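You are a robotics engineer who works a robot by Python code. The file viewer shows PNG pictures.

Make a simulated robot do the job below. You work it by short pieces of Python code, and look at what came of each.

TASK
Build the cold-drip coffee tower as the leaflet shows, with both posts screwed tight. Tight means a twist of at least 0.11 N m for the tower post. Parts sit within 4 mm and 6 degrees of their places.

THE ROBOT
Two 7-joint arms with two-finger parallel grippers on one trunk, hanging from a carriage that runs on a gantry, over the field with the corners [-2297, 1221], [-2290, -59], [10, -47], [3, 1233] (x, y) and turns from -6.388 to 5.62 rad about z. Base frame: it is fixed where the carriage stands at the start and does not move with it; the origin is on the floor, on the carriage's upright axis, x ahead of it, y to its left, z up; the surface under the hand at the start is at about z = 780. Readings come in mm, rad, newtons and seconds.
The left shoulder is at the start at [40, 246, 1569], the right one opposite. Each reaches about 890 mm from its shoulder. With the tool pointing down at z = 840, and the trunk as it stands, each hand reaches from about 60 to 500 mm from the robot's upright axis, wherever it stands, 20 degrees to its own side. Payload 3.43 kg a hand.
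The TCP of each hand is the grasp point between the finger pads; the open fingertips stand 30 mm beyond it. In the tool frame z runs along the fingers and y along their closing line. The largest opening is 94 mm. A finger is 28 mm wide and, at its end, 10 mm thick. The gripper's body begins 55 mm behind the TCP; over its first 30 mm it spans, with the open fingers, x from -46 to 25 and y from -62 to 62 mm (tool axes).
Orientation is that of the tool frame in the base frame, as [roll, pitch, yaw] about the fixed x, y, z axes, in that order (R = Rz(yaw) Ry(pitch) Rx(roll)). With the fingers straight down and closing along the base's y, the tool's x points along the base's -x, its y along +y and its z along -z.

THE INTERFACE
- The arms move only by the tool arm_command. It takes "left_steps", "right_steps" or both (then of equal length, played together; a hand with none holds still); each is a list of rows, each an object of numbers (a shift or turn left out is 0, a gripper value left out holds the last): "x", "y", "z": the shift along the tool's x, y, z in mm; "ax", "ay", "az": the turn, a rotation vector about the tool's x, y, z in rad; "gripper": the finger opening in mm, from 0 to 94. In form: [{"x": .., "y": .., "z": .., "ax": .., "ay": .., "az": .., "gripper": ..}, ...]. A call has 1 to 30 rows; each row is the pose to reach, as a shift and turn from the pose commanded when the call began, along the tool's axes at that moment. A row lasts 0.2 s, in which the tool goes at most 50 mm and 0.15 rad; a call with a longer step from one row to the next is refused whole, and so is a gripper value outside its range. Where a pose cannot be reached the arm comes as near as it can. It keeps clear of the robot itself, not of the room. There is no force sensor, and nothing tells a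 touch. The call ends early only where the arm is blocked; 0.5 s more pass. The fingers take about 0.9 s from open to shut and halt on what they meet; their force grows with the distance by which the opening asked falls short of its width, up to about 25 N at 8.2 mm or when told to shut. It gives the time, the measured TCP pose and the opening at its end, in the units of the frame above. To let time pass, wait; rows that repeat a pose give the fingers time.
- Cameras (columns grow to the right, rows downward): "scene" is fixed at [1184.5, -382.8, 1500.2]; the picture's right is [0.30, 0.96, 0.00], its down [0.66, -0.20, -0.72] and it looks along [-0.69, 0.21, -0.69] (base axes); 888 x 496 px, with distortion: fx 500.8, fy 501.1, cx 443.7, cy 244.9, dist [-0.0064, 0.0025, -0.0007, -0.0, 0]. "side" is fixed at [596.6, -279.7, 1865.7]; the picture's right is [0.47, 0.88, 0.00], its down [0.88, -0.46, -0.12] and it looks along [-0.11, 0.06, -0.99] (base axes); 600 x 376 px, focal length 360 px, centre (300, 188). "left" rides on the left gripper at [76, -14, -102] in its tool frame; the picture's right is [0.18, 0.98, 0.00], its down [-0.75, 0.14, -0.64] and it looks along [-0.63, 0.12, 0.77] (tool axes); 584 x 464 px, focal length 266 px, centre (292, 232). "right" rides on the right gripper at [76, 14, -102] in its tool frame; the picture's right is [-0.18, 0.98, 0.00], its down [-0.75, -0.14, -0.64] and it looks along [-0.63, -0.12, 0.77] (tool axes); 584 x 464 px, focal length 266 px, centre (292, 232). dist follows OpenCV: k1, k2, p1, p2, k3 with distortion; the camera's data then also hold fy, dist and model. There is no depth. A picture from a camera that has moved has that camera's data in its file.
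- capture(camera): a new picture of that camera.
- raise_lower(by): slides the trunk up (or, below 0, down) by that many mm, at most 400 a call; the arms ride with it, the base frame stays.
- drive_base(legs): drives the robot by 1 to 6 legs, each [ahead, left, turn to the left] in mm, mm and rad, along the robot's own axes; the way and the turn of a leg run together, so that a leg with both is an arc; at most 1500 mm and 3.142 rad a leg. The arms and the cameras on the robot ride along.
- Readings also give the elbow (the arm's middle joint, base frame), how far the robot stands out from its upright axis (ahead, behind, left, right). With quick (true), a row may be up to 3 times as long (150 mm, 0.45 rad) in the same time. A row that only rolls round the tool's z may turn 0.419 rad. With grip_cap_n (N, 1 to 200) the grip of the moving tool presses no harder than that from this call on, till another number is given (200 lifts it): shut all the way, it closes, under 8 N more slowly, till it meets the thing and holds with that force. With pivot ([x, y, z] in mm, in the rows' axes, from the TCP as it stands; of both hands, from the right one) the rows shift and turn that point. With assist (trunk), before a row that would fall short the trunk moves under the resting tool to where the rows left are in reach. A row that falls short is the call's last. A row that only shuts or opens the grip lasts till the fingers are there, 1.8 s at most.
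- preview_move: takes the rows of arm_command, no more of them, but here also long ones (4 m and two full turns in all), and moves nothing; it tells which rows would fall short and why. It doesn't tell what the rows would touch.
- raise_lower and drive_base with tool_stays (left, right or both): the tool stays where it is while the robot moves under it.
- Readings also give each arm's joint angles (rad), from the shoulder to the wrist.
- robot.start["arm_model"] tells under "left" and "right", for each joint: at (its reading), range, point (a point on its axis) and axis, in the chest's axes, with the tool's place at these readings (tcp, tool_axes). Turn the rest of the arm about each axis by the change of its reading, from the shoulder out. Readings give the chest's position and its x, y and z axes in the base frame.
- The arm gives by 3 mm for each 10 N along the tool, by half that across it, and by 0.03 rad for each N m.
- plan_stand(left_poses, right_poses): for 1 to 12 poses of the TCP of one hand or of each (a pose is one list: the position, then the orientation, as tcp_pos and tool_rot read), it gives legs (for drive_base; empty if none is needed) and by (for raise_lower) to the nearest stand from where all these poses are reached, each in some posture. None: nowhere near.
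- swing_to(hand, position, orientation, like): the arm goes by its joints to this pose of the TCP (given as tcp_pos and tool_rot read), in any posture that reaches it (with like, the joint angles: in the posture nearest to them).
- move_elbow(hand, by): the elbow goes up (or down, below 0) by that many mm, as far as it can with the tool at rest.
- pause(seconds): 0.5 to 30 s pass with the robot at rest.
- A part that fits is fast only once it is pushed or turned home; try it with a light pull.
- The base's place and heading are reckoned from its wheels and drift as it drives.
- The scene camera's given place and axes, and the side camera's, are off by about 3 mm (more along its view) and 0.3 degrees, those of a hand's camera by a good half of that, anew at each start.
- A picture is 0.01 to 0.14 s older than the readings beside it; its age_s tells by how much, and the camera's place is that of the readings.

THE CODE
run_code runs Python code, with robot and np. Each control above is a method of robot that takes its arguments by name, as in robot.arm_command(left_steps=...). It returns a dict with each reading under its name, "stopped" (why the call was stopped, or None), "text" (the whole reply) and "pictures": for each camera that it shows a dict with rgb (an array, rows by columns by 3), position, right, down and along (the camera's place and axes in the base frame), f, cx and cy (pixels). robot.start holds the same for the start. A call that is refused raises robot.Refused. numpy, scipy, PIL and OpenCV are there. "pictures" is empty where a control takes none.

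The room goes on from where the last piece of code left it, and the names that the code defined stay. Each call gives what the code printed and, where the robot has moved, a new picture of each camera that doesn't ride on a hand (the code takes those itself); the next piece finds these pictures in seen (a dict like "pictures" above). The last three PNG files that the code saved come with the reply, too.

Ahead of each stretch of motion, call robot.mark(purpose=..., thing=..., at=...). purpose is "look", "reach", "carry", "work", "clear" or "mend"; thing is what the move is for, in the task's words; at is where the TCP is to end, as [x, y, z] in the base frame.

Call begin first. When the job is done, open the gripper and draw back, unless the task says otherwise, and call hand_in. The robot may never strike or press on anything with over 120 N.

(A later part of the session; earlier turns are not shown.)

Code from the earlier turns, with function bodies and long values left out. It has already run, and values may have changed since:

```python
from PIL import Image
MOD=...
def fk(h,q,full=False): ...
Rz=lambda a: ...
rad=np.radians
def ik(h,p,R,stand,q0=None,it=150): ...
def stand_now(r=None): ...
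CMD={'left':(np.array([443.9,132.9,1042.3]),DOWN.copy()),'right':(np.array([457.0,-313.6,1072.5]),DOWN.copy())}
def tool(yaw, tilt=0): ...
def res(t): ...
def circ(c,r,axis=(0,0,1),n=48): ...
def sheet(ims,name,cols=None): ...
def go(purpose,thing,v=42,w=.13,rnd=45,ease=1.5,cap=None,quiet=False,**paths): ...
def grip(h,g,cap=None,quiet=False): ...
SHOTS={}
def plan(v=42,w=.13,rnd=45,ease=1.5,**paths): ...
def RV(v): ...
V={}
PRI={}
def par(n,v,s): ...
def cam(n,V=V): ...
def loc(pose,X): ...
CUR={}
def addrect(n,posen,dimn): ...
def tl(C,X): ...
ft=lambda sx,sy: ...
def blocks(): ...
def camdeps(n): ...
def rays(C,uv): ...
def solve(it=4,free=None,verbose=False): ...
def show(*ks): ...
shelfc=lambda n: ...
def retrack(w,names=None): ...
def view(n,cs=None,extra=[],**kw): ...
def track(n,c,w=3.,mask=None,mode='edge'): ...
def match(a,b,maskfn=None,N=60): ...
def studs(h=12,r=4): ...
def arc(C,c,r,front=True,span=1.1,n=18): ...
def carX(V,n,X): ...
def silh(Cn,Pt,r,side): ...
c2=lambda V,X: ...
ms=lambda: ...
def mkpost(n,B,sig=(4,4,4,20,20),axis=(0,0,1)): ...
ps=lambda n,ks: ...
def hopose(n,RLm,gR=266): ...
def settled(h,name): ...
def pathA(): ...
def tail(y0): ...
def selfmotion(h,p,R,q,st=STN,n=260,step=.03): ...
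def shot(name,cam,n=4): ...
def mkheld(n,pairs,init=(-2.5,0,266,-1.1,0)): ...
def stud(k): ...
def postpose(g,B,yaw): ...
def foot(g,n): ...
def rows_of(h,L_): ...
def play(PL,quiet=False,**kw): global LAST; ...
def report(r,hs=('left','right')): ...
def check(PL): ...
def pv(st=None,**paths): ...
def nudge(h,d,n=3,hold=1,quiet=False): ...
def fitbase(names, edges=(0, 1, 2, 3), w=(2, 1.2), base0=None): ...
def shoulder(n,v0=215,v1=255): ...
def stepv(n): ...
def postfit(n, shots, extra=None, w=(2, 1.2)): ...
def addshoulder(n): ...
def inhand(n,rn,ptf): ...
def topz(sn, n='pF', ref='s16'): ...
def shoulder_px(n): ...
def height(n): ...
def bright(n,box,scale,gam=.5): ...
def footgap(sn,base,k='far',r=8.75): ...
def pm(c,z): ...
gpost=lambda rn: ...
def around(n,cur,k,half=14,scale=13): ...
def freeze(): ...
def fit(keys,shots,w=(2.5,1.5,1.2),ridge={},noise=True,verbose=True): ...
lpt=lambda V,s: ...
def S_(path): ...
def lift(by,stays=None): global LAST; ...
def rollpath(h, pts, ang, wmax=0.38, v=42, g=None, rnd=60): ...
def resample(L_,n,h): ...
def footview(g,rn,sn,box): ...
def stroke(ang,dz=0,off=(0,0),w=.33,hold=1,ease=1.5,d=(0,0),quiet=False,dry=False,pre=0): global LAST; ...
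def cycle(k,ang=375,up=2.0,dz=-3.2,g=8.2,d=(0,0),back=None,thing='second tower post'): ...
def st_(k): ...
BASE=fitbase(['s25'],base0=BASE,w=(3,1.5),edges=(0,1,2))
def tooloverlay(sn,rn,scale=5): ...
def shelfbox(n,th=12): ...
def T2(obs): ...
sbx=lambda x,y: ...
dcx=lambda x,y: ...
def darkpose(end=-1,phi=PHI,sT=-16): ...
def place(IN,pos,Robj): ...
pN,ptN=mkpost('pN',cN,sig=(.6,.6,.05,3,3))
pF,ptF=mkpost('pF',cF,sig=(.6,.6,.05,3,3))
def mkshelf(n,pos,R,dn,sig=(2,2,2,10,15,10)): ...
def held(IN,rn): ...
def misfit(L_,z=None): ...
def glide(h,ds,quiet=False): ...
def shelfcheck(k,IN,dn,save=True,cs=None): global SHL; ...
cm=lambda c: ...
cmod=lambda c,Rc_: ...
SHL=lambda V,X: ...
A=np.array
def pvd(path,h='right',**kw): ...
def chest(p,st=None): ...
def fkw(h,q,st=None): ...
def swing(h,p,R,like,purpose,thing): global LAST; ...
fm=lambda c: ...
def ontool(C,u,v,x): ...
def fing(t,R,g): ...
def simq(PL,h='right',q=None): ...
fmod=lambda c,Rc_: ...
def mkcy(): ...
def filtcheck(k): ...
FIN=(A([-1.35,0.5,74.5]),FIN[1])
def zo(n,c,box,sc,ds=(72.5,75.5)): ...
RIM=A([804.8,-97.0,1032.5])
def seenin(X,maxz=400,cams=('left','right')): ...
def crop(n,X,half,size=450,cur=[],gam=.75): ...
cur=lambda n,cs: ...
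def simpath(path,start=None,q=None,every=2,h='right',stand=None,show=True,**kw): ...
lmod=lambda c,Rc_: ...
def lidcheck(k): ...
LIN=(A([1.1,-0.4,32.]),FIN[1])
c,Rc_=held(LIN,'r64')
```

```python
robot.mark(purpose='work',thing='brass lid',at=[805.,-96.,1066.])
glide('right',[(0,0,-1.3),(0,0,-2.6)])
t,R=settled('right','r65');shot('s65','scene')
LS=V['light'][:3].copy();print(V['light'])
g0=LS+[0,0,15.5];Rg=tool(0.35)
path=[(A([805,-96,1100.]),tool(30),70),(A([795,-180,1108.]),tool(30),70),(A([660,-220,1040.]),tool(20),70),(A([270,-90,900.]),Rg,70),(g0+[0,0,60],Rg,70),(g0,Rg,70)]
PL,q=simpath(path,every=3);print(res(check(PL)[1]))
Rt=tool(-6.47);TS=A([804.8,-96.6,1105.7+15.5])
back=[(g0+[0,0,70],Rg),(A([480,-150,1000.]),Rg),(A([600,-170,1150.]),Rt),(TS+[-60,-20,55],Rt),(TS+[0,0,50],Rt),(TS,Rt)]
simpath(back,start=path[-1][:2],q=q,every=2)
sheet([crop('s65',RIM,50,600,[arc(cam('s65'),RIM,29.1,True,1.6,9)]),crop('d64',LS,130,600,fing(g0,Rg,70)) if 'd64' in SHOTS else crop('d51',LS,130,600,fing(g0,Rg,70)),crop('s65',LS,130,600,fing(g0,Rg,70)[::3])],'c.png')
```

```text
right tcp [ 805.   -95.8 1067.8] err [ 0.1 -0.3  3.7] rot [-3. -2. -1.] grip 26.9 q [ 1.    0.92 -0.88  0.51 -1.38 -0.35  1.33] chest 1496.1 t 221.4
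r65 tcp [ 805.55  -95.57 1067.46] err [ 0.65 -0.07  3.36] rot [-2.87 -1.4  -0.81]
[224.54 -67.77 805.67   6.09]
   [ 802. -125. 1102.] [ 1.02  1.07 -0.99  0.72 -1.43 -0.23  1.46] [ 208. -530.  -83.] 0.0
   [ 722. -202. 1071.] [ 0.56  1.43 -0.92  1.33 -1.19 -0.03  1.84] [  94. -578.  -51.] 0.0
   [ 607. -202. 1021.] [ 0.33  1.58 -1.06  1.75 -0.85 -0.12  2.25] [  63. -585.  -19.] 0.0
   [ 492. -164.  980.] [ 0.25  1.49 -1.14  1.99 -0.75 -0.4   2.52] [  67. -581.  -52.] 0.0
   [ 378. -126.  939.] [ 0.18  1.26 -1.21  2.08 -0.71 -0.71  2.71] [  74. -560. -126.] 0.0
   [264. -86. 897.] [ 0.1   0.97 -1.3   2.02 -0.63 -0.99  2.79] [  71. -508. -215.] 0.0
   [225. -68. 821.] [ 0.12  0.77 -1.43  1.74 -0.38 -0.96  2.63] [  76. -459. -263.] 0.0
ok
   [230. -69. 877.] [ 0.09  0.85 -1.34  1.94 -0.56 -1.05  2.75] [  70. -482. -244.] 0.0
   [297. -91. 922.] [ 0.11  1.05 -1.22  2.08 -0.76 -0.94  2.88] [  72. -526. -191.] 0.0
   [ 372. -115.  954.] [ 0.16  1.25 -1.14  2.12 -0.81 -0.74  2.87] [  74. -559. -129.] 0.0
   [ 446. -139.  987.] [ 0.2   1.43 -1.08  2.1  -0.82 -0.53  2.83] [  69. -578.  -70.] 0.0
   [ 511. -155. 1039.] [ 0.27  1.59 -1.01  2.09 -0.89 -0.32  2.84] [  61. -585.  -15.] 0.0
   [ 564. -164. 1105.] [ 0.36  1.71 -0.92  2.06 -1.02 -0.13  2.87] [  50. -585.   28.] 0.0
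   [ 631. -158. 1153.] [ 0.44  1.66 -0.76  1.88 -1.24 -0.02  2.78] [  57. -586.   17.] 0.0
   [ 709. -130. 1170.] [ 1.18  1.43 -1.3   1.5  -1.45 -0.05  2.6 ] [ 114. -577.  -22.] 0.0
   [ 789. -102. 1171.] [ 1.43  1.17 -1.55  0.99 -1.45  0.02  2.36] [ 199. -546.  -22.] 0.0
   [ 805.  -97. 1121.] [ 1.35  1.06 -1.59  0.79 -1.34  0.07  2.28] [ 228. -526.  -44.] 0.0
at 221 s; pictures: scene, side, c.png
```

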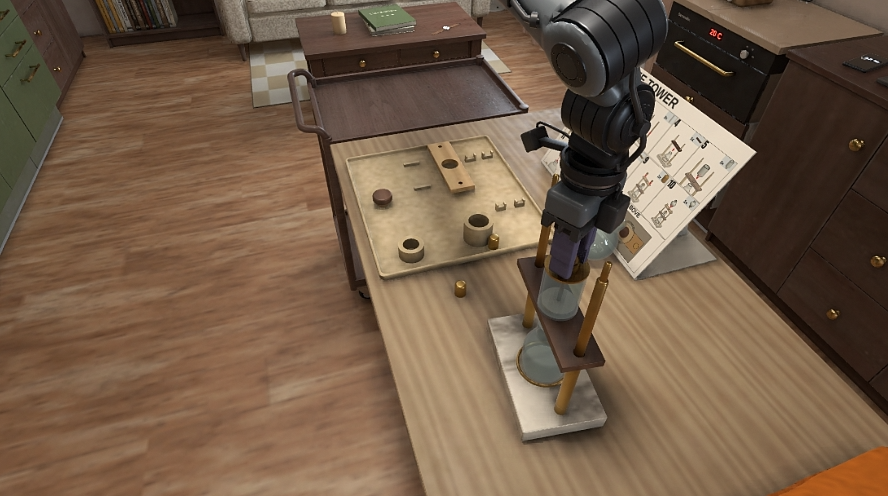

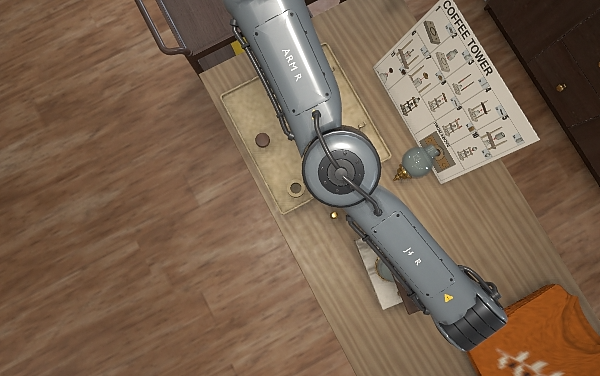

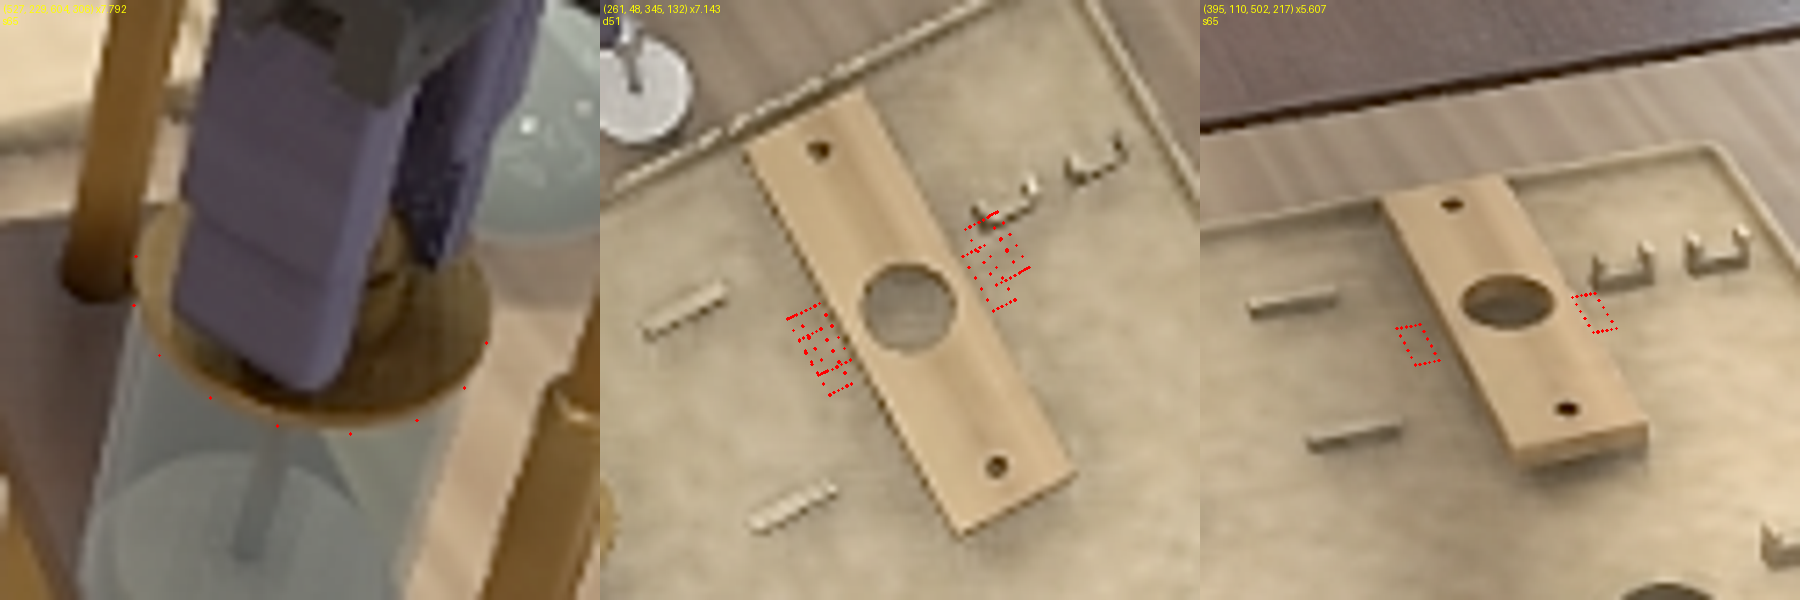

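```python
g0=LS+[3,0,15.5]
back=[(g0+[0,0,60],Rg),(A([520,-130,960.]),Rg),(A([600,-170,1150.]),Rt),(TS+[-60,-20,55],Rt),(TS+[3,0,50],Rt),(TS+[3,0,0],Rt)]
back2=[(g0+[0,0,60],Rg),(A([560,-220,960.]),Rg),(A([780,-200,1160.]),Rt),(TS+[3,-10,50],Rt),(TS+[3,0,0],Rt)]
for cz in(1496,1565):
    st=stand_now();st=(st[0],st[1],cz,st[3])
    q0=ik('right',g0,Rg,st,q0=[-0.5,0.1,-0.3,1.8,0,-1.2,1])[0]
    sm=selfmotion('right',g0,Rg,q0,st=st,n=210)
    lo,hi=MOD['right']['rng'].T
    for z,q in sm[:100:9]+sm[-30::9]:
        if (q<lo).any() or (q>hi).any():continue
        e=fk('right',q,True)[2][3];o=[]
        for b in(back,back2):
            PL,qe=simpath(b,start=(g0,Rg),q=q,stand=st,show=False);o.append(qe)
        print(cz,q,e.round(),'->',o[0],o[1])
```

```text
1496 [-0.68  0.19 -0.35  1.75  0.16 -1.04  1.09] [-149. -298. -278.] -> [ 0.54  0.43  0.6   1.15 -0.   -1.82  0.24] [ 0.56  0.42  0.69  1.13 -0.31 -1.83  0.48]
1496 [-0.64  0.3  -0.43  1.75  0.08 -1.05  1.3 ] [-133. -333. -279.] -> [ 0.54  0.43  0.6   1.15 -0.   -1.82  0.24] [ 0.56  0.42  0.69  1.13 -0.31 -1.83  0.48]
1496 [-0.59  0.4  -0.53  1.75 -0.01 -1.06  1.5 ] [-113. -365. -280.] -> [ 0.54  0.43  0.6   1.15 -0.   -1.82  0.24] [ 1.32  1.04 -1.53  0.75 -1.36  0.05  2.24]
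1496 [-0.51  0.5  -0.63  1.75 -0.09 -1.05  1.71] [ -89. -392. -279.] -> [ 0.54  0.43  0.6   1.15 -0.   -1.82  0.24] [ 1.32  1.04 -1.53  0.75 -1.36  0.05  2.24]
1496 [-0.43  0.58 -0.75  1.75 -0.17 -1.04  1.9 ] [ -61. -415. -278.] -> [-1.13  2.22  0.19  1.18 -0.62  0.57  2.9 ] [ 1.32  1.04 -1.53  0.75 -1.36  0.05  2.24]
1496 [-0.32  0.65 -0.88  1.75 -0.24 -1.03  2.09] [ -31. -433. -276.] -> [-1.13  2.22  0.18  1.18 -0.62  0.57  2.9 ] [ 1.32  1.04 -1.53  0.75 -1.36  0.05  2.24]
1496 [-0.2   0.71 -1.03  1.75 -0.3  -1.01  2.26] [   1. -446. -272.] -> [-1.11  2.25  0.1   1.2  -0.54  0.59  2.97] [ 1.32  1.04 -1.53  0.75 -1.36  0.05  2.24]
1496 [-0.07  0.75 -1.19  1.74 -0.34 -0.99  2.42] [  32. -455. -269.] -> [ 1.35  1.04 -1.6   0.76 -1.34  0.08  2.26] [ 1.32  1.04 -1.53  0.75 -1.36  0.04  2.24]
1496 [ 0.07  0.77 -1.36  1.74 -0.37 -0.96  2.57] [  64. -459. -264.] -> [ 1.35  1.04 -1.6   0.76 -1.34  0.08  2.26] [ 1.32  1.04 -1.53  0.75 -1.36  0.05  2.24]
1496 [ 0.21  0.77 -1.54  1.74 -0.4  -0.94  2.72] [  96. -460. -259.] -> [ 1.35  1.04 -1.6   0.76 -1.34  0.08  2.26] [ 1.32  1.04 -1.53  0.75 -1.36  0.05  2.24]
1496 [ 0.35  0.75 -1.72  1.74 -0.41 -0.91  2.86] [ 128. -456. -253.] -> [ 1.36  1.05 -1.61  0.77 -1.33  0.09  2.27] [ 1.32  1.04 -1.54  0.75 -1.35  0.05  2.25]
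1496 [ 0.49  0.72 -1.89  1.74 -0.42 -0.88  3.  ] [ 160. -447. -247.] -> [ 1.35  1.04 -1.6   0.76 -1.34  0.08  2.26] [ 1.32  1.04 -1.54  0.75 -1.35  0.05  2.24]
1565 [-0.57  0.12 -0.32  1.46  0.11 -0.88  1.09] [-117. -277. -300.] -> [ 0.53  0.44  0.66  0.96 -0.34 -1.64  0.53] [ 0.6   0.56  0.63  0.76 -0.96 -1.54  1.1 ]
1565 [-0.53  0.23 -0.44  1.46  0.06 -0.89  1.29] [-103. -311. -302.] -> [ 0.53  0.44  0.66  0.96 -0.34 -1.64  0.53] [ 1.05  0.86 -0.94  0.37 -1.33 -0.31  1.9 ]
1565 [-0.47  0.33 -0.57  1.46 -0.   -0.89  1.49] [ -84. -340. -302.] -> [ 1.08  0.87 -1.08  0.4  -1.32 -0.2   1.95] [ 1.05  0.86 -0.94  0.37 -1.33 -0.31  1.9 ]
1565 [-0.4   0.42 -0.7   1.46 -0.06 -0.89  1.69] [ -61. -366. -302.] -> [ 1.08  0.87 -1.08  0.4  -1.32 -0.2   1.95] [ 1.05  0.86 -0.94  0.37 -1.33 -0.31  1.9 ]
1565 [-0.31  0.5  -0.84  1.46 -0.12 -0.88  1.88] [ -35. -387. -300.] -> [ 1.08  0.87 -1.08  0.4  -1.32 -0.2   1.95] [ 1.05  0.86 -0.94  0.37 -1.33 -0.31  1.9 ]
1565 [-0.21  0.56 -1.    1.46 -0.16 -0.87  2.06] [  -6. -403. -298.] -> [ 1.08  0.87 -1.09  0.4  -1.32 -0.2   1.96] [ 1.05  0.86 -0.95  0.37 -1.33 -0.31  1.9 ]
1565 [-0.1   0.6  -1.16  1.45 -0.2  -0.85  2.23] [  23. -414. -295.] -> [ 1.08  0.87 -1.09  0.4  -1.31 -0.19  1.96] [ 1.05  0.86 -0.94  0.37 -1.33 -0.31  1.9 ]
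1565 [ 0.02  0.63 -1.33  1.45 -0.24 -0.83  2.4 ] [  53. -421. -292.] -> [ 1.08  0.87 -1.09  0.4  -1.32 -0.2   1.96] [ 1.05  0.87 -0.99  0.38 -1.32 -0.27  1.92]
1565 [ 0.14  0.64 -1.51  1.45 -0.26 -0.8   2.55] [  84. -423. -287.] -> [ 1.08  0.87 -1.09  0.4  -1.31 -0.2   1.96] [ 1.1   0.88 -1.18  0.42 -1.3  -0.13  2.  ]
1565 [ 0.27  0.63 -1.69  1.45 -0.28 -0.78  2.71] [ 114. -420. -283.] -> [ 1.12  0.89 -1.3   0.45 -1.29 -0.04  2.05] [ 1.15  0.9  -1.39  0.48 -1.27  0.02  2.09]
1565 [ 0.39  0.6  -1.86  1.45 -0.3  -0.75  2.87] [ 145. -413. -277.] -> [ 1.19  0.91 -1.54  0.53 -1.23  0.11  2.17] [ 1.21  0.92 -1.62  0.56 -1.21  0.16  2.21]
at 221 s; pictures: none, as the robot has not moved
```

```python
sheet([Image.fromarray(SHOTS[n]['rgb']) for n in('r36','r38','r40')],'c.png')
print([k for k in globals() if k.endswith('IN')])
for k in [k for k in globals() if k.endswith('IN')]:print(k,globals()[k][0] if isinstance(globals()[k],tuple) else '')
g0=LS+[3,0,15.5]
path=[(A([805,-96,1100.]),tool(30),70),(A([795,-180,1108.]),tool(30),70),(A([660,-220,1020.]),tool(20),70),(A([270,-90,890.]),Rg,70),(g0+[0,0,55],Rg,70),(g0,Rg,70)]
PL,q=simpath(path,show=False)
back2=[(g0+[0,0,55],Rg),(A([560,-200,930.]),Rg),(A([790,-200,1120.]),Rt),(TS+[0,-90,50],Rt),(TS+[3,-8,45],Rt),(TS+[3,0,35],Rt),(TS+[3,0,0],Rt)]
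simpath(back2,start=path[-1][:2],q=q,every=1);
```

```text
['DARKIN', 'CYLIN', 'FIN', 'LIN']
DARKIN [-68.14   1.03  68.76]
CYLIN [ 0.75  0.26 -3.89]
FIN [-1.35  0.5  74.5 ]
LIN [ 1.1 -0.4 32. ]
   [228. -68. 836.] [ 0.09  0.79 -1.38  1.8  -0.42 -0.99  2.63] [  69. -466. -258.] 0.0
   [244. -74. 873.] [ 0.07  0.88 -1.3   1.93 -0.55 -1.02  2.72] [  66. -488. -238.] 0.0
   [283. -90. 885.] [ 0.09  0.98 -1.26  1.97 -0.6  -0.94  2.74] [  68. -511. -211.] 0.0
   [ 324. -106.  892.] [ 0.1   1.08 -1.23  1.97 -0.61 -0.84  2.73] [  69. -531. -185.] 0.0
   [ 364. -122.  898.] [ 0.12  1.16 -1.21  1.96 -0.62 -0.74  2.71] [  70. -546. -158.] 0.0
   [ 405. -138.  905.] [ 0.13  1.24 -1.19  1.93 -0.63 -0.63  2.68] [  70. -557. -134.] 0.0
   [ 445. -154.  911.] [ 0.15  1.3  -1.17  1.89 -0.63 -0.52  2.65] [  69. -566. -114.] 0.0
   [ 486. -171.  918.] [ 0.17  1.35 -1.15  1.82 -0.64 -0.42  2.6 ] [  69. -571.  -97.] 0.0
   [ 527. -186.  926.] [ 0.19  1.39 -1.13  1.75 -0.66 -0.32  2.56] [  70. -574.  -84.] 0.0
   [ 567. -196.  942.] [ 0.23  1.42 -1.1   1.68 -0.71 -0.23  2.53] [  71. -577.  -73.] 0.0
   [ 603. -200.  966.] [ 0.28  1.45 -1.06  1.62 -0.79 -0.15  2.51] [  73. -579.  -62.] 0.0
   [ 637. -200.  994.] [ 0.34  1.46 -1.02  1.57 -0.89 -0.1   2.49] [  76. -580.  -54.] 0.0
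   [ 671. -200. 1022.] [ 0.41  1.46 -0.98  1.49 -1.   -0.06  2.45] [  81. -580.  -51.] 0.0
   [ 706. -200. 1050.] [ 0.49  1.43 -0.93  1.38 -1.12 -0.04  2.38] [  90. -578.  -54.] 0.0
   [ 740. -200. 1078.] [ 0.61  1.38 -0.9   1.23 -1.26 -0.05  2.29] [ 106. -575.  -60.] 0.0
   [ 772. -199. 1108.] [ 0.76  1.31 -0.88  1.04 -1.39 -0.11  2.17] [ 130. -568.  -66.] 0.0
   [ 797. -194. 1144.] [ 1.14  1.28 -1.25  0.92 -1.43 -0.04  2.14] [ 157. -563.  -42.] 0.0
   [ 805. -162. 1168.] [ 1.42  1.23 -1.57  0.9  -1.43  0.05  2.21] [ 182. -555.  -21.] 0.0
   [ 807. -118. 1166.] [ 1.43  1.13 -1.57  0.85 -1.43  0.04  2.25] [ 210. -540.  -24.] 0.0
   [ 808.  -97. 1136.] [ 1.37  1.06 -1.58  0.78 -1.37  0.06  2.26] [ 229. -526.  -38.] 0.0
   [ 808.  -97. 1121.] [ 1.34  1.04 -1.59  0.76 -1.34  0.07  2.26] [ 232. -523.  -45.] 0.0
at 221 s; pictures: c.png
```

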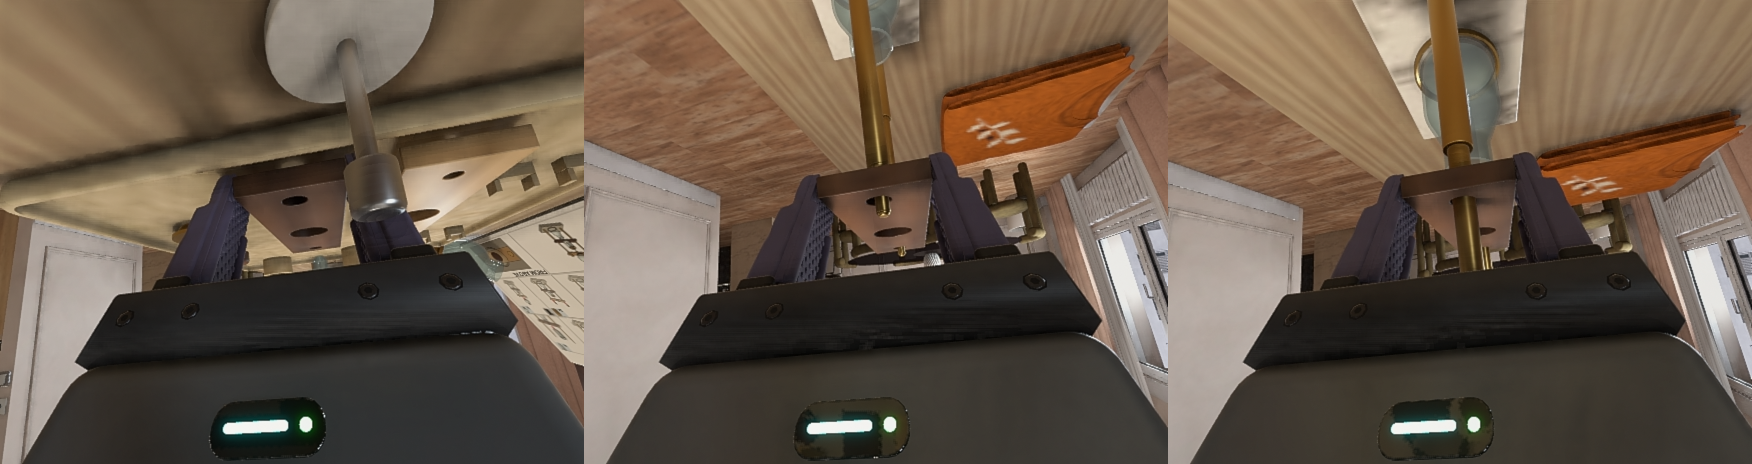

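```python
for off,yw in((-42,0),(22,180)):
    g0=LS+[off,0,15.5];Rg=tool(0.35+yw);Rt=tool(-6.47+yw);ux=Rz(rad(-6.47))@A([1.,0,0]);T_=TS+ux*off
    path=[(A([805,-96,1100.]),tool(30),70),(A([795,-180,1108.]),tool(30),70),(A([660,-220,1020.]),tool(20 if yw==0 else 70),70),(A([450,-160,950.]),tool(10 if yw==0 else 125),70),(g0+[40,-20,70],Rg,70),(g0+[0,0,55],Rg,70),(g0,Rg,70)]
    PL,q=simpath(path,show=False);print(off,yw,q,res(check(PL)[1]),len(PL['right']))
    back2=[(g0+[0,0,55],Rg),(A([560+off,-200,930.]),Rg),(T_+[-10,-105,10],Rt),(T_+[-8,-80,42],Rt),(T_+[0,0,40],Rt),(T_+[0,0,20],Rt),(T_,Rt)]
    PL2,_=simpath(back2,start=path[-1][:2],q=q,every=1,show=False,v=30)
    o=simq(PL2,q=q)
    for p,q_,e,e1 in o[-10:]:print('  ',p.round(),q_,e.round(),round(e1,1))
    al=PL['right'][::2]+PL2['right'][::2];print(len(al),res(pv(None,right=[x[:2] for x in al[-30:]])))
```

```text
-42 0 [ 0.09  0.71 -1.48  1.74 -0.28 -1.03  2.59] ok 21
   [ 681. -198. 1069.] [ 0.43  1.52 -0.91  1.54 -1.1  -0.03  2.49] [  74. -583.  -29.] 0.0
   [ 703. -198. 1088.] [ 0.49  1.5  -0.87  1.46 -1.19 -0.02  2.44] [  81. -582.  -33.] 0.0
   [ 724. -197. 1107.] [ 0.56  1.46 -0.83  1.37 -1.29 -0.04  2.38] [  90. -580.  -40.] 0.0
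   [ 744. -193. 1128.] [ 0.64  1.41 -0.79  1.27 -1.39 -0.08  2.33] [ 103. -577.  -48.] 0.0
   [ 754. -181. 1151.] [ 1.05  1.41 -1.19  1.24 -1.41 -0.03  2.35] [ 118. -576.  -32.] 0.0
   [ 757. -154. 1161.] [ 1.31  1.37 -1.47  1.25 -1.41 -0.    2.41] [ 136. -572.  -22.] 0.0
   [ 760. -125. 1162.] [ 1.33  1.3  -1.46  1.21 -1.43 -0.02  2.44] [ 157. -565.  -26.] 0.0
   [ 763.  -97. 1157.] [ 1.33  1.23 -1.46  1.16 -1.43 -0.03  2.46] [ 178. -556.  -30.] 0.0
   [ 763.  -92. 1131.] [ 1.29  1.2  -1.48  1.13 -1.37 -0.02  2.46] [ 186. -551.  -40.] 0.0
   [ 763.  -92. 1121.] [ 1.27  1.19 -1.49  1.12 -1.35 -0.01  2.45] [ 187. -550.  -43.] 0.0
27 ok
22 180 [ 0.26  0.79 -1.56  1.74 -0.43 -0.9  -0.39] ok 26
   [ 744. -203. 1069.] [ 0.8   1.38 -1.16  1.2  -1.19  0.   -0.86] [ 114. -574.  -55.] 0.0
   [ 766. -203. 1088.] [ 0.87  1.34 -1.14  1.08 -1.28 -0.01 -0.93] [ 128. -570.  -57.] 0.0
   [ 788. -203. 1107.] [ 0.96  1.29 -1.13  0.93 -1.35 -0.04 -1.02] [ 148. -564.  -59.] 0.1
   [ 808. -200. 1128.] [ 1.08  1.22 -1.15  0.77 -1.42 -0.08 -1.11] [ 172. -555.  -56.] 0.0
   [ 818. -188. 1151.] [ 1.3   1.19 -1.43  0.73 -1.43  0.02 -1.08] [ 189. -550.  -36.] 0.1
   [ 820. -161. 1161.] [ 1.4   1.15 -1.56  0.73 -1.42  0.06 -1.02] [ 205. -543.  -28.] 0.0
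   [ 823. -133. 1162.] [ 1.42  1.08 -1.57  0.68 -1.43  0.06 -1.01] [ 226. -530.  -29.] 0.0
   [ 826. -104. 1157.] [ 1.42  0.99 -1.58  0.59 -1.43  0.07 -1.  ] [ 249. -513.  -32.] 0.1
   [ 827.  -99. 1131.] [ 1.37  0.94 -1.6   0.51 -1.37  0.11 -1.02] [ 261. -501.  -46.] 0.0
   [ 827.  -99. 1121.] [ 1.35  0.92 -1.6   0.48 -1.36  0.12 -1.03] [ 264. -497.  -51.] 0.0
29 ok
at 221 s; pictures: scene, side
```

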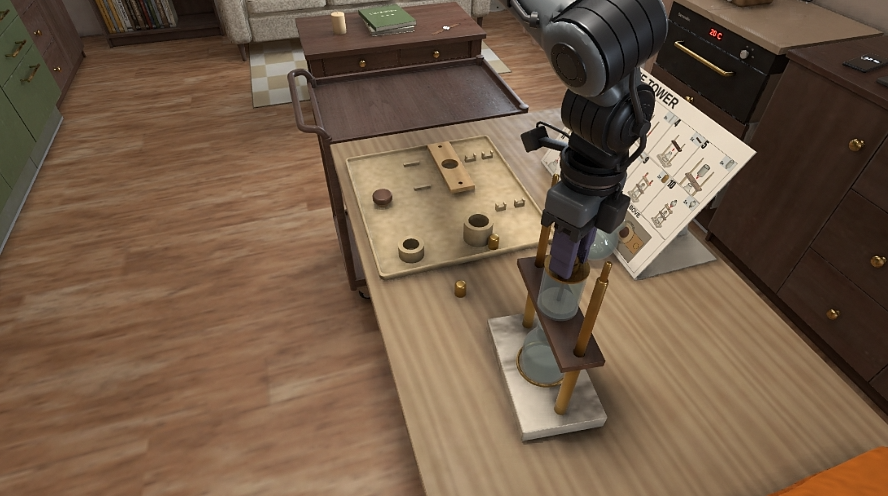

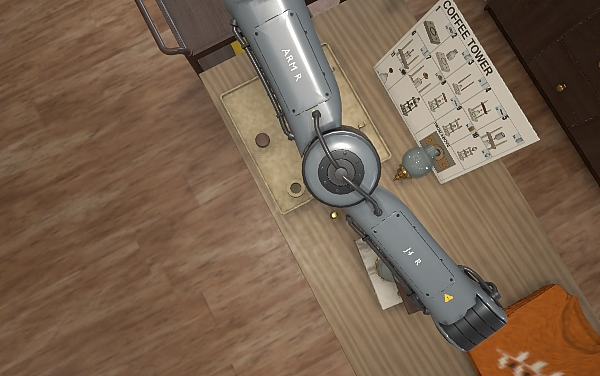

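```python
OFF=-45;g0=LS+[OFF,-0.3,15.5];Rg=tool(0.35);Rt=tool(-6.47)
print(seenin(LS+[-20,45,-5],330))
sheet([crop('d51',g0,80,600,fing(g0,Rg,70)[::3]),crop('s65',g0,80,600,fing(g0,Rg,70)[::3]),crop('r34',g0+[0,30,-20],70,600,fing(g0,Rg,70)[::3])],'c.png')
```

```text
[('l1', 152, [290.0, 43.0]), ('l2', 102, [279.0, 59.0]), ('l3', 102, [278.0, 59.0]), ('l8', 277, [241.0, 40.0]), ('l9', 165, [204.0, 62.0]), ('l10', 164, [205.0, 61.0]), ('l11', 99, [160.0, 40.0]), ('r34', 206, [456.0, 119.0]), ('r35', 190, [480.0, 194.0]), ('r36', 190, [483.0, 195.0])]
at 221 s; pictures: c.png
```

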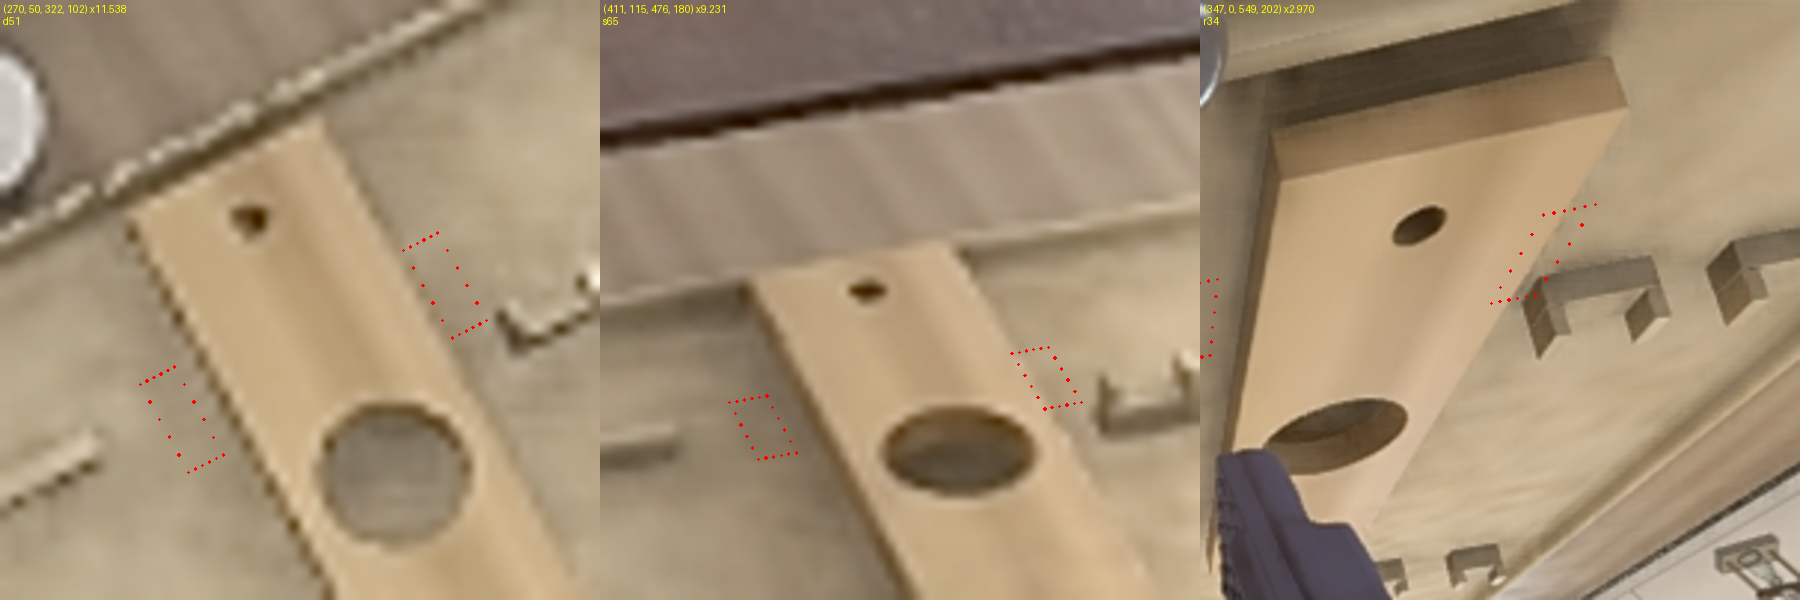

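```python
p0,R0=CMD['right']
robot.mark(purpose='clear',thing='brass lid',at=[805.,-96.,1100.])
play({'right':[(p0+[0,0,3],R0,0.),(p0+[0,0,3],R0,44.)]},True)
path=[(A([805,-96,1102.]),tool(30),44),(A([795,-180,1108.]),tool(30),70),(A([660,-220,1020.]),tool(20),70),(A([450,-160,950.]),tool(10),70),(g0+[40,-15,75],Rg,70),(g0+[0,0,58],Rg,70),(g0,Rg,70)]
go('reach','light shelf',v=45,rnd=45,right=path)
t,R=settled('right','r66');shot('s66','scene');shot('d66','side')
LSm=mkshelf('sh',LS,Rz(V['light'][3]/1000),'lightd')
sheet([view('r66',shelfc('sh')+['she0','she2','she3'],box=(150,0,450,290),scale=3),crop('s66',RIM,60,870,[arc(cam('s66'),RIM,29.1,True,1.6,9)])],'c.png')
```

```text
right tcp [178.4 -67.5 819.9] err [-1.14  0.57 -1.27] rot [-3. -3.  5.] grip 70.0 q [ 0.05  0.7  -1.45  1.74 -0.25 -1.04  2.54] chest 1496.4 t 226.9
r66 tcp [179.42 -67.79 820.08] err [-0.11  0.28 -1.09] rot [-2.41 -2.89  5.22]
at 227 s; pictures: scene, side, c.png
```

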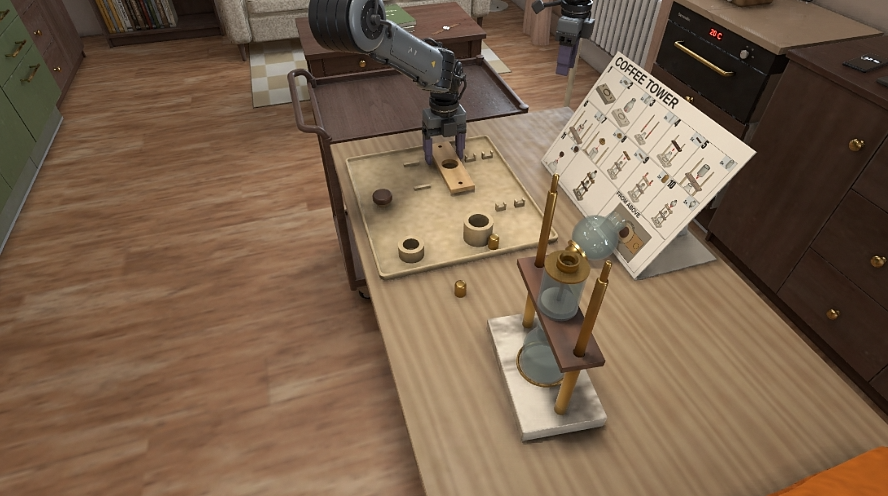

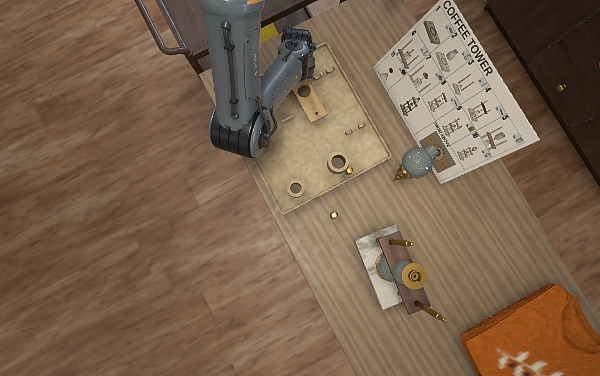

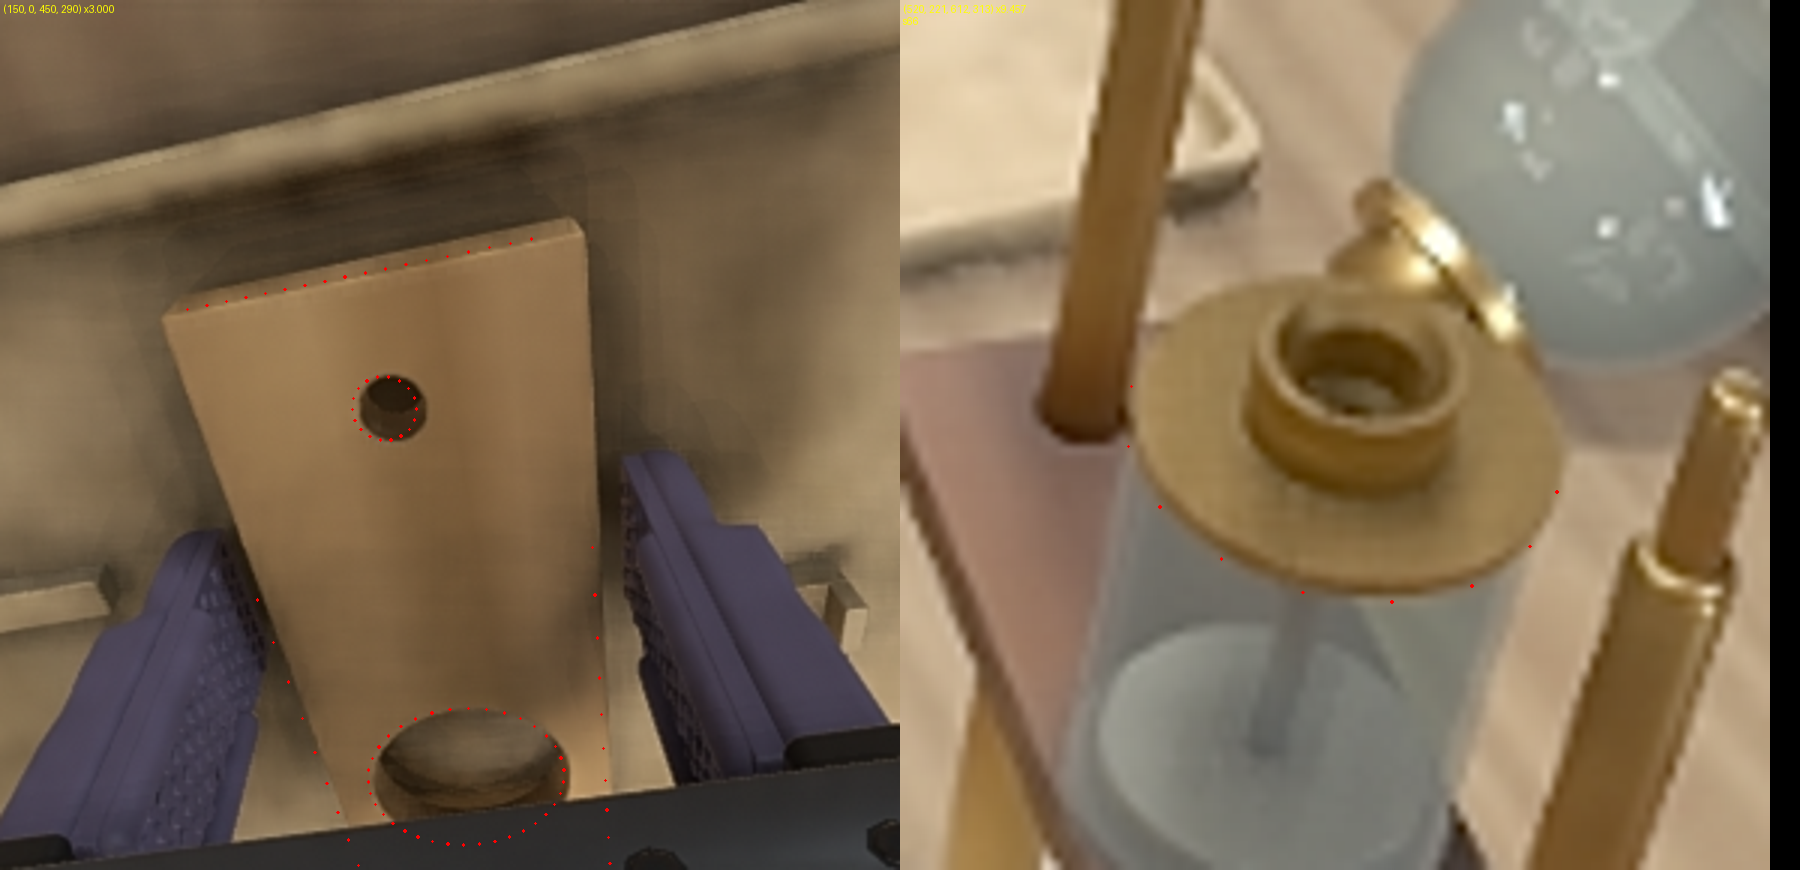

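```python
grip('right',0)
t,R=settled('right','r67');shot('s67','scene')
def mklight(pos,R,sig=(2,2,2,10,15,10)):
    L_=mkshelf('sh',pos,R,'lightd',sig)
    for k,y in(('a',-1),('b',1)):
        CUR['shL'+k]=(lambda V,C,y=y:L_(V,np.c_[np.linspace(-94,-55 if y<0 else -5,16),np.full(16,y*V['lightd'][1]),np.zeros(16)]),['sh'])
        CUR['shF'+k]=(lambda V,C,y=y:L_(V,np.c_[np.linspace(-5,94,20),np.full(20,y*V['lightd'][1]),np.zeros(20)]),['sh'])
    CUR['shcn']=(lambda V,C:L_(V,np.c_[np.cos(np.linspace(1.5,4.75,24)),np.sin(np.linspace(1.5,4.75,24)),np.zeros(24)]*V['lightd'][2]),['sh'])
    CUR['shLa2']=(lambda V,C:L_(V,np.c_[np.linspace(-40,0,8),np.full(8,-V['lightd'][1]),np.zeros(8)]),['sh'])
    return L_
SHL=mklight(LS,Rz(V['light'][3]/1000),(1.5,1.5,.3,2,2,8))
par('nr67',np.zeros(6),[1,1,1,.5,.5,.5])
fit('sh',{'r67':['shcn','sh1','shLa','shLb','she3'],'s67':['shc','sh2','shFb','she1']},w=(3,2,1.2,1))
t,R=cam('r67')['tcp'];Rs=RV(V['sh'][3:]/1000);LGIN=(R.T@(V['sh'][:3]-t),R.T@Rs);print(LGIN,V['nr67'])
sheet([view('r67',['shcn','sh1','shLa','shLb','she3','shLa2'],box=(150,0,450,290),scale=3),view('s67',['shc','sh2','shFb','she1','shFa'],scale=870)],'c.png')
```

```text
right tcp [178.7 -67.2 820.2] err [-0.84  0.87 -0.97] rot [-3. -5. -1.] grip 57.1 q [ 0.05  0.7  -1.45  1.74 -0.25 -1.04  2.54] chest 1496.4 t 228.3
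r67 tcp [179.32 -67.51 820.09] err [-0.22  0.57 -1.07] rot [-2.59 -4.61 -1.48]
{}
sh [224.82 -67.75 805.56  -0.37   0.04   6.12] +- [0.43 0.26 0.26 1.94 1.65 1.25]
(array([-45.13,   0.47,  14.85]), array([[-1.,  0., -0.],
       [ 0.,  1., -0.],
       [ 0., -0., -1.]])) [ 0.31 -0.88  0.11  0.02  0.01 -0.02]
at 228 s; pictures: scene, side, c.png
```

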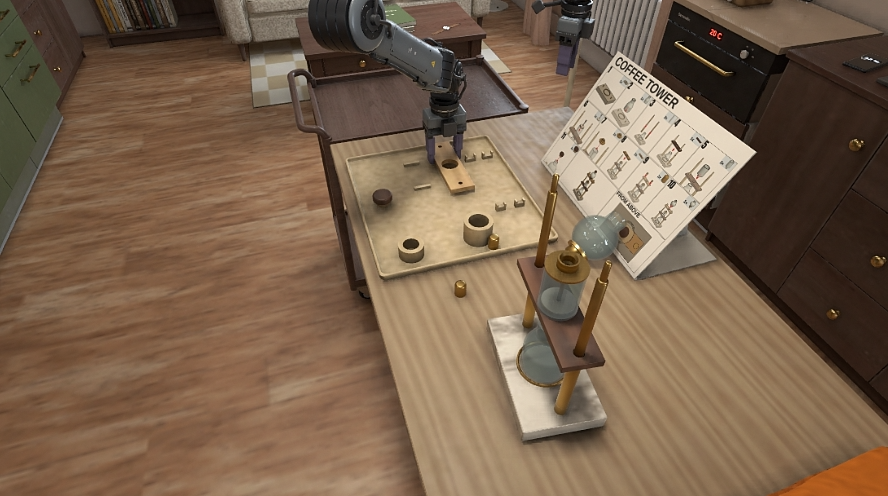

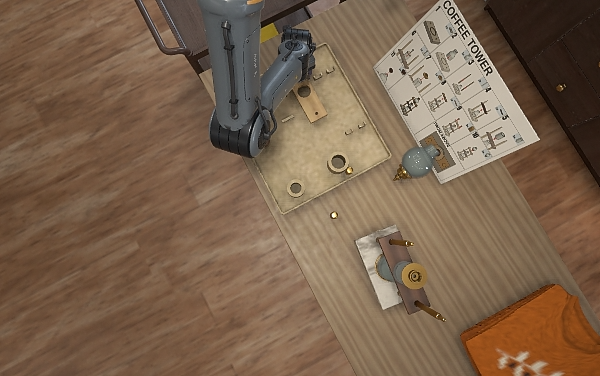

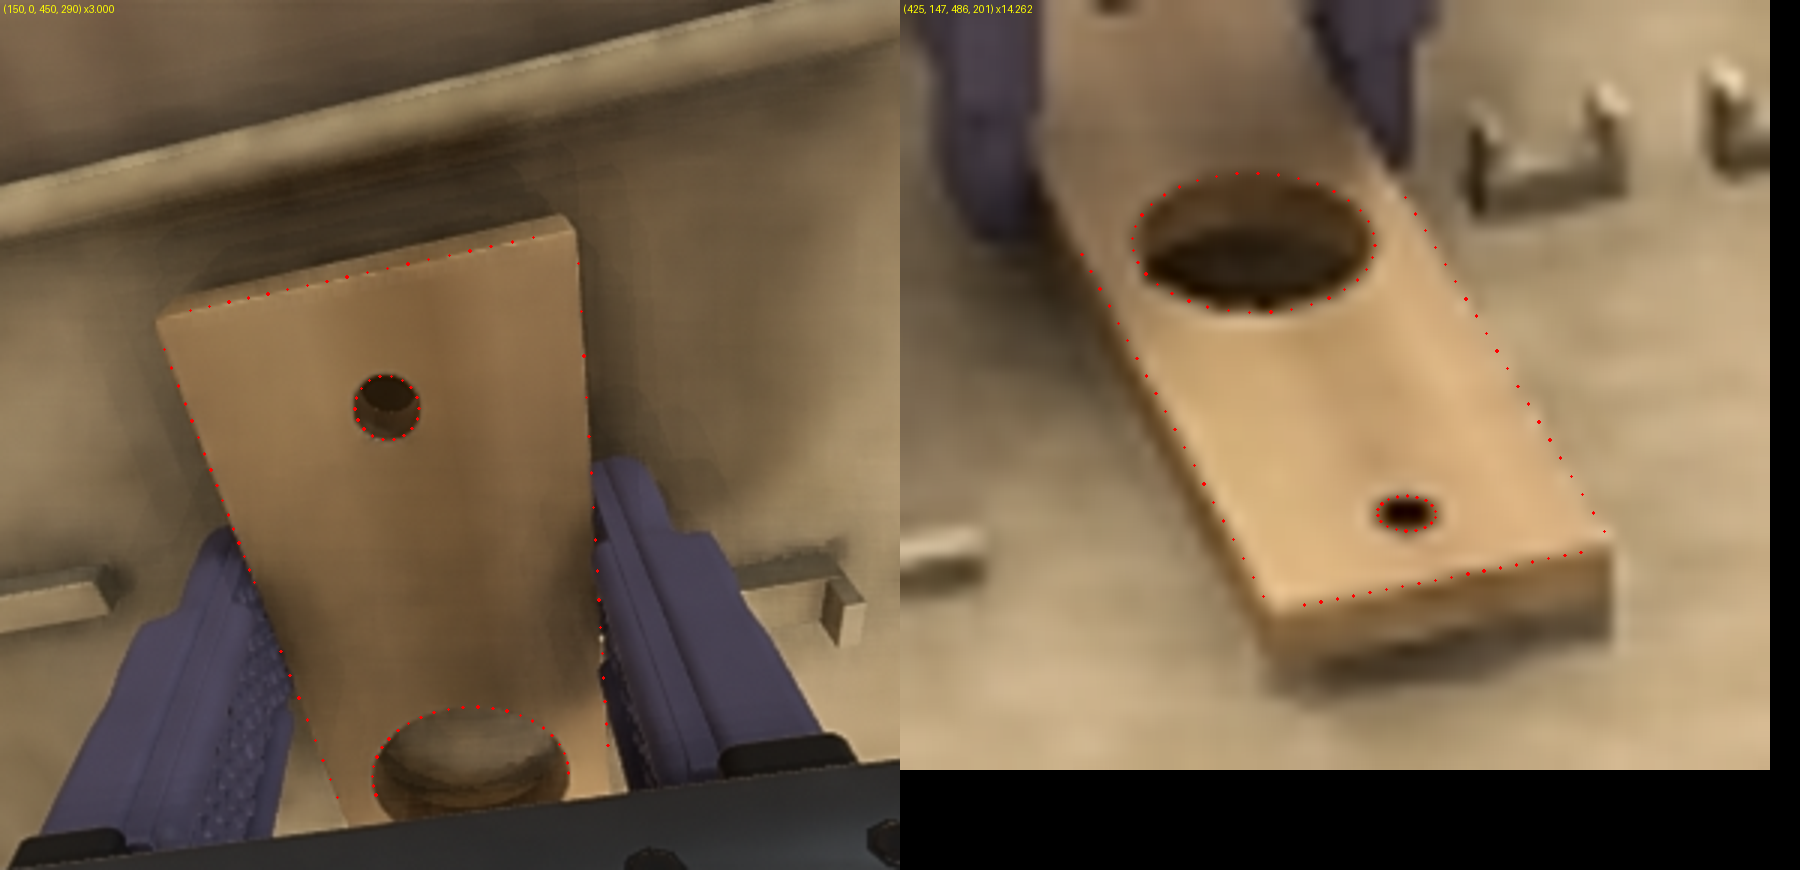

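```python
print([k for k in CUR if k.startswith('pN')], V['pN'],V['pF'],V['postd'],PRI['pN'])
for n in('s50','s51','s61','s66','s67'):print(n,fitbase([n],base0=BASE,edges=(0,1,2)))
tipN=ptN(V,[311.6])[0];tipF=ptF(V,[311.6])[0];print(tipN,tipF)
pc=lambda pt_:[circ(pt_(V,[311.6])[0],4.1,n=12),circ(pt_(V,[285])[0],6.35,n=12)]
sheet([crop('s66',tipN-[0,0,15],30,480,pc(ptN)),crop('s66',tipF-[0,0,15],30,480,pc(ptF)),crop('d66',tipN-[0,0,15],30,480,pc(ptN)),crop('d66',tipF-[0,0,15],30,480,pc(ptF))],'c.png')
```

```text
['pNa-1', 'pNa2-1', 'pNb-1', 'pNc-1', 'pNa1', 'pNa21', 'pNb1', 'pNc1', 'pNbot', 'pNtop'] [725.37 -87.57 808.74  -1.05   0.36] [ 884.2  -105.67  808.72    0.21   -0.73] [135.   285.   311.59   8.75   6.37   4.13] (array([725.37, -87.57, 808.73,   0.  ,   0.  ]), array([0.6 , 0.6 , 0.05, 3.  , 3.  ]))
s50 [ 804.69  -96.6   808.73 -111.39]
s51 [ 804.48  -96.56  808.73 -110.28]
s61 [ 804.65  -96.62  808.73 -110.99]
s66 [ 804.49  -96.58  808.73 -110.99]
s67 [ 804.76  -96.63  808.73 -111.44]
[ 725.05  -87.46 1120.34] [ 884.26 -105.9  1120.32]
at 228 s; pictures: c.png
```

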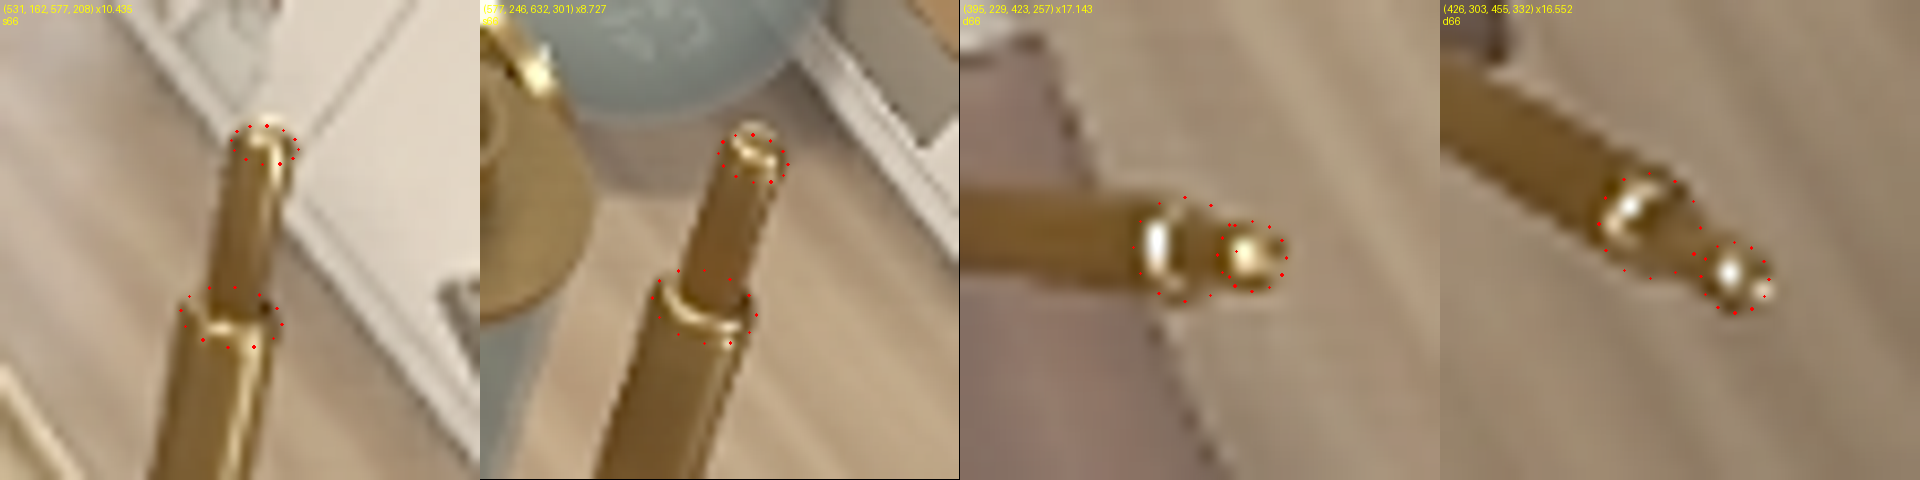

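```python
for n in('pN','pF'):PRI[n]=(V[n].copy(),A([.4,.4,.05,1.5,1.5]))
fit(['pN','pF'],{'s66':ps('pN','bc')+ps('pF','bc'),'d66':ps('pN','b')+ps('pF','b'),'s51':ps('pN','bc')+ps('pF','bc')},w=(1.5,1.),noise=False)
tipN=ptN(V,[311.6])[0];tipF=ptF(V,[311.6])[0];d=tipF-tipN;yawT=np.arctan2(d[1],d[0]);MID=(tipN+tipF)/2;print(tipN,tipF,np.linalg.norm(d),yawT)
RS=Rz(yawT)
def sp(z,dy=0,dx=0):return place(LGIN,A([MID[0]+dx,MID[1]+dy,z]),RS)
p0,R0=CMD['right']
path=[(p0+[0,0,58],R0),(A([515,-200,935.]),R0),sp(1116,-108,-10),sp(1147,-80,-8),sp(1146,-10,-1),sp(1140.5)]
PL=plan(v=36,rnd=40,right=path);print(check(PL))
for p,q_,e,e1 in simq(PL)[-9:]:print('  ',p.round(),q_,e.round(),round(e1,1))
```

```text
{}
pN [725.57 -87.68 808.74  -1.02   0.04] +- [0.26 0.23 0.05 1.09 0.94]
pF [ 884.06 -105.68  808.72    0.18   -0.18] +- [0.24 0.23 0.05 1.   0.97]
[ 725.26  -87.67 1120.34] [ 884.12 -105.74 1120.32] 159.88260973649795 -0.11323135768701256
(25, 'every row is in reach')
   [ 641. -200. 1040.] [ 0.27  1.56 -0.89  1.66 -0.95 -0.07  2.56] [  67. -585.  -23.] 0.0
   [ 668. -200. 1062.] [ 0.32  1.55 -0.84  1.59 -1.05 -0.04  2.52] [  70. -584.  -24.] 0.0
   [ 695. -200. 1085.] [ 0.38  1.52 -0.79  1.5  -1.16 -0.03  2.47] [  75. -583.  -29.] 0.1
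   [ 721. -200. 1107.] [ 0.46  1.47 -0.74  1.39 -1.28 -0.04  2.39] [  85. -581.  -39.] 0.0
   [ 745. -195. 1132.] [ 0.58  1.41 -0.7   1.27 -1.42 -0.1   2.32] [ 101. -577.  -50.] 0.0
   [ 752. -172. 1156.] [ 1.01  1.4  -1.13  1.26 -1.44 -0.06  2.37] [ 119. -575.  -34.] 0.0
   [ 755. -138. 1161.] [ 1.26  1.34 -1.39  1.25 -1.43 -0.03  2.44] [ 144. -569.  -27.] 0.0
   [ 759. -103. 1159.] [ 1.33  1.26 -1.47  1.2  -1.43 -0.03  2.47] [ 171. -559.  -28.] 0.0
   [ 760.  -92. 1155.] [ 1.33  1.23 -1.47  1.18 -1.42 -0.03  2.48] [ 179. -555.  -31.] 0.0
at 228 s; pictures: scene, side
```

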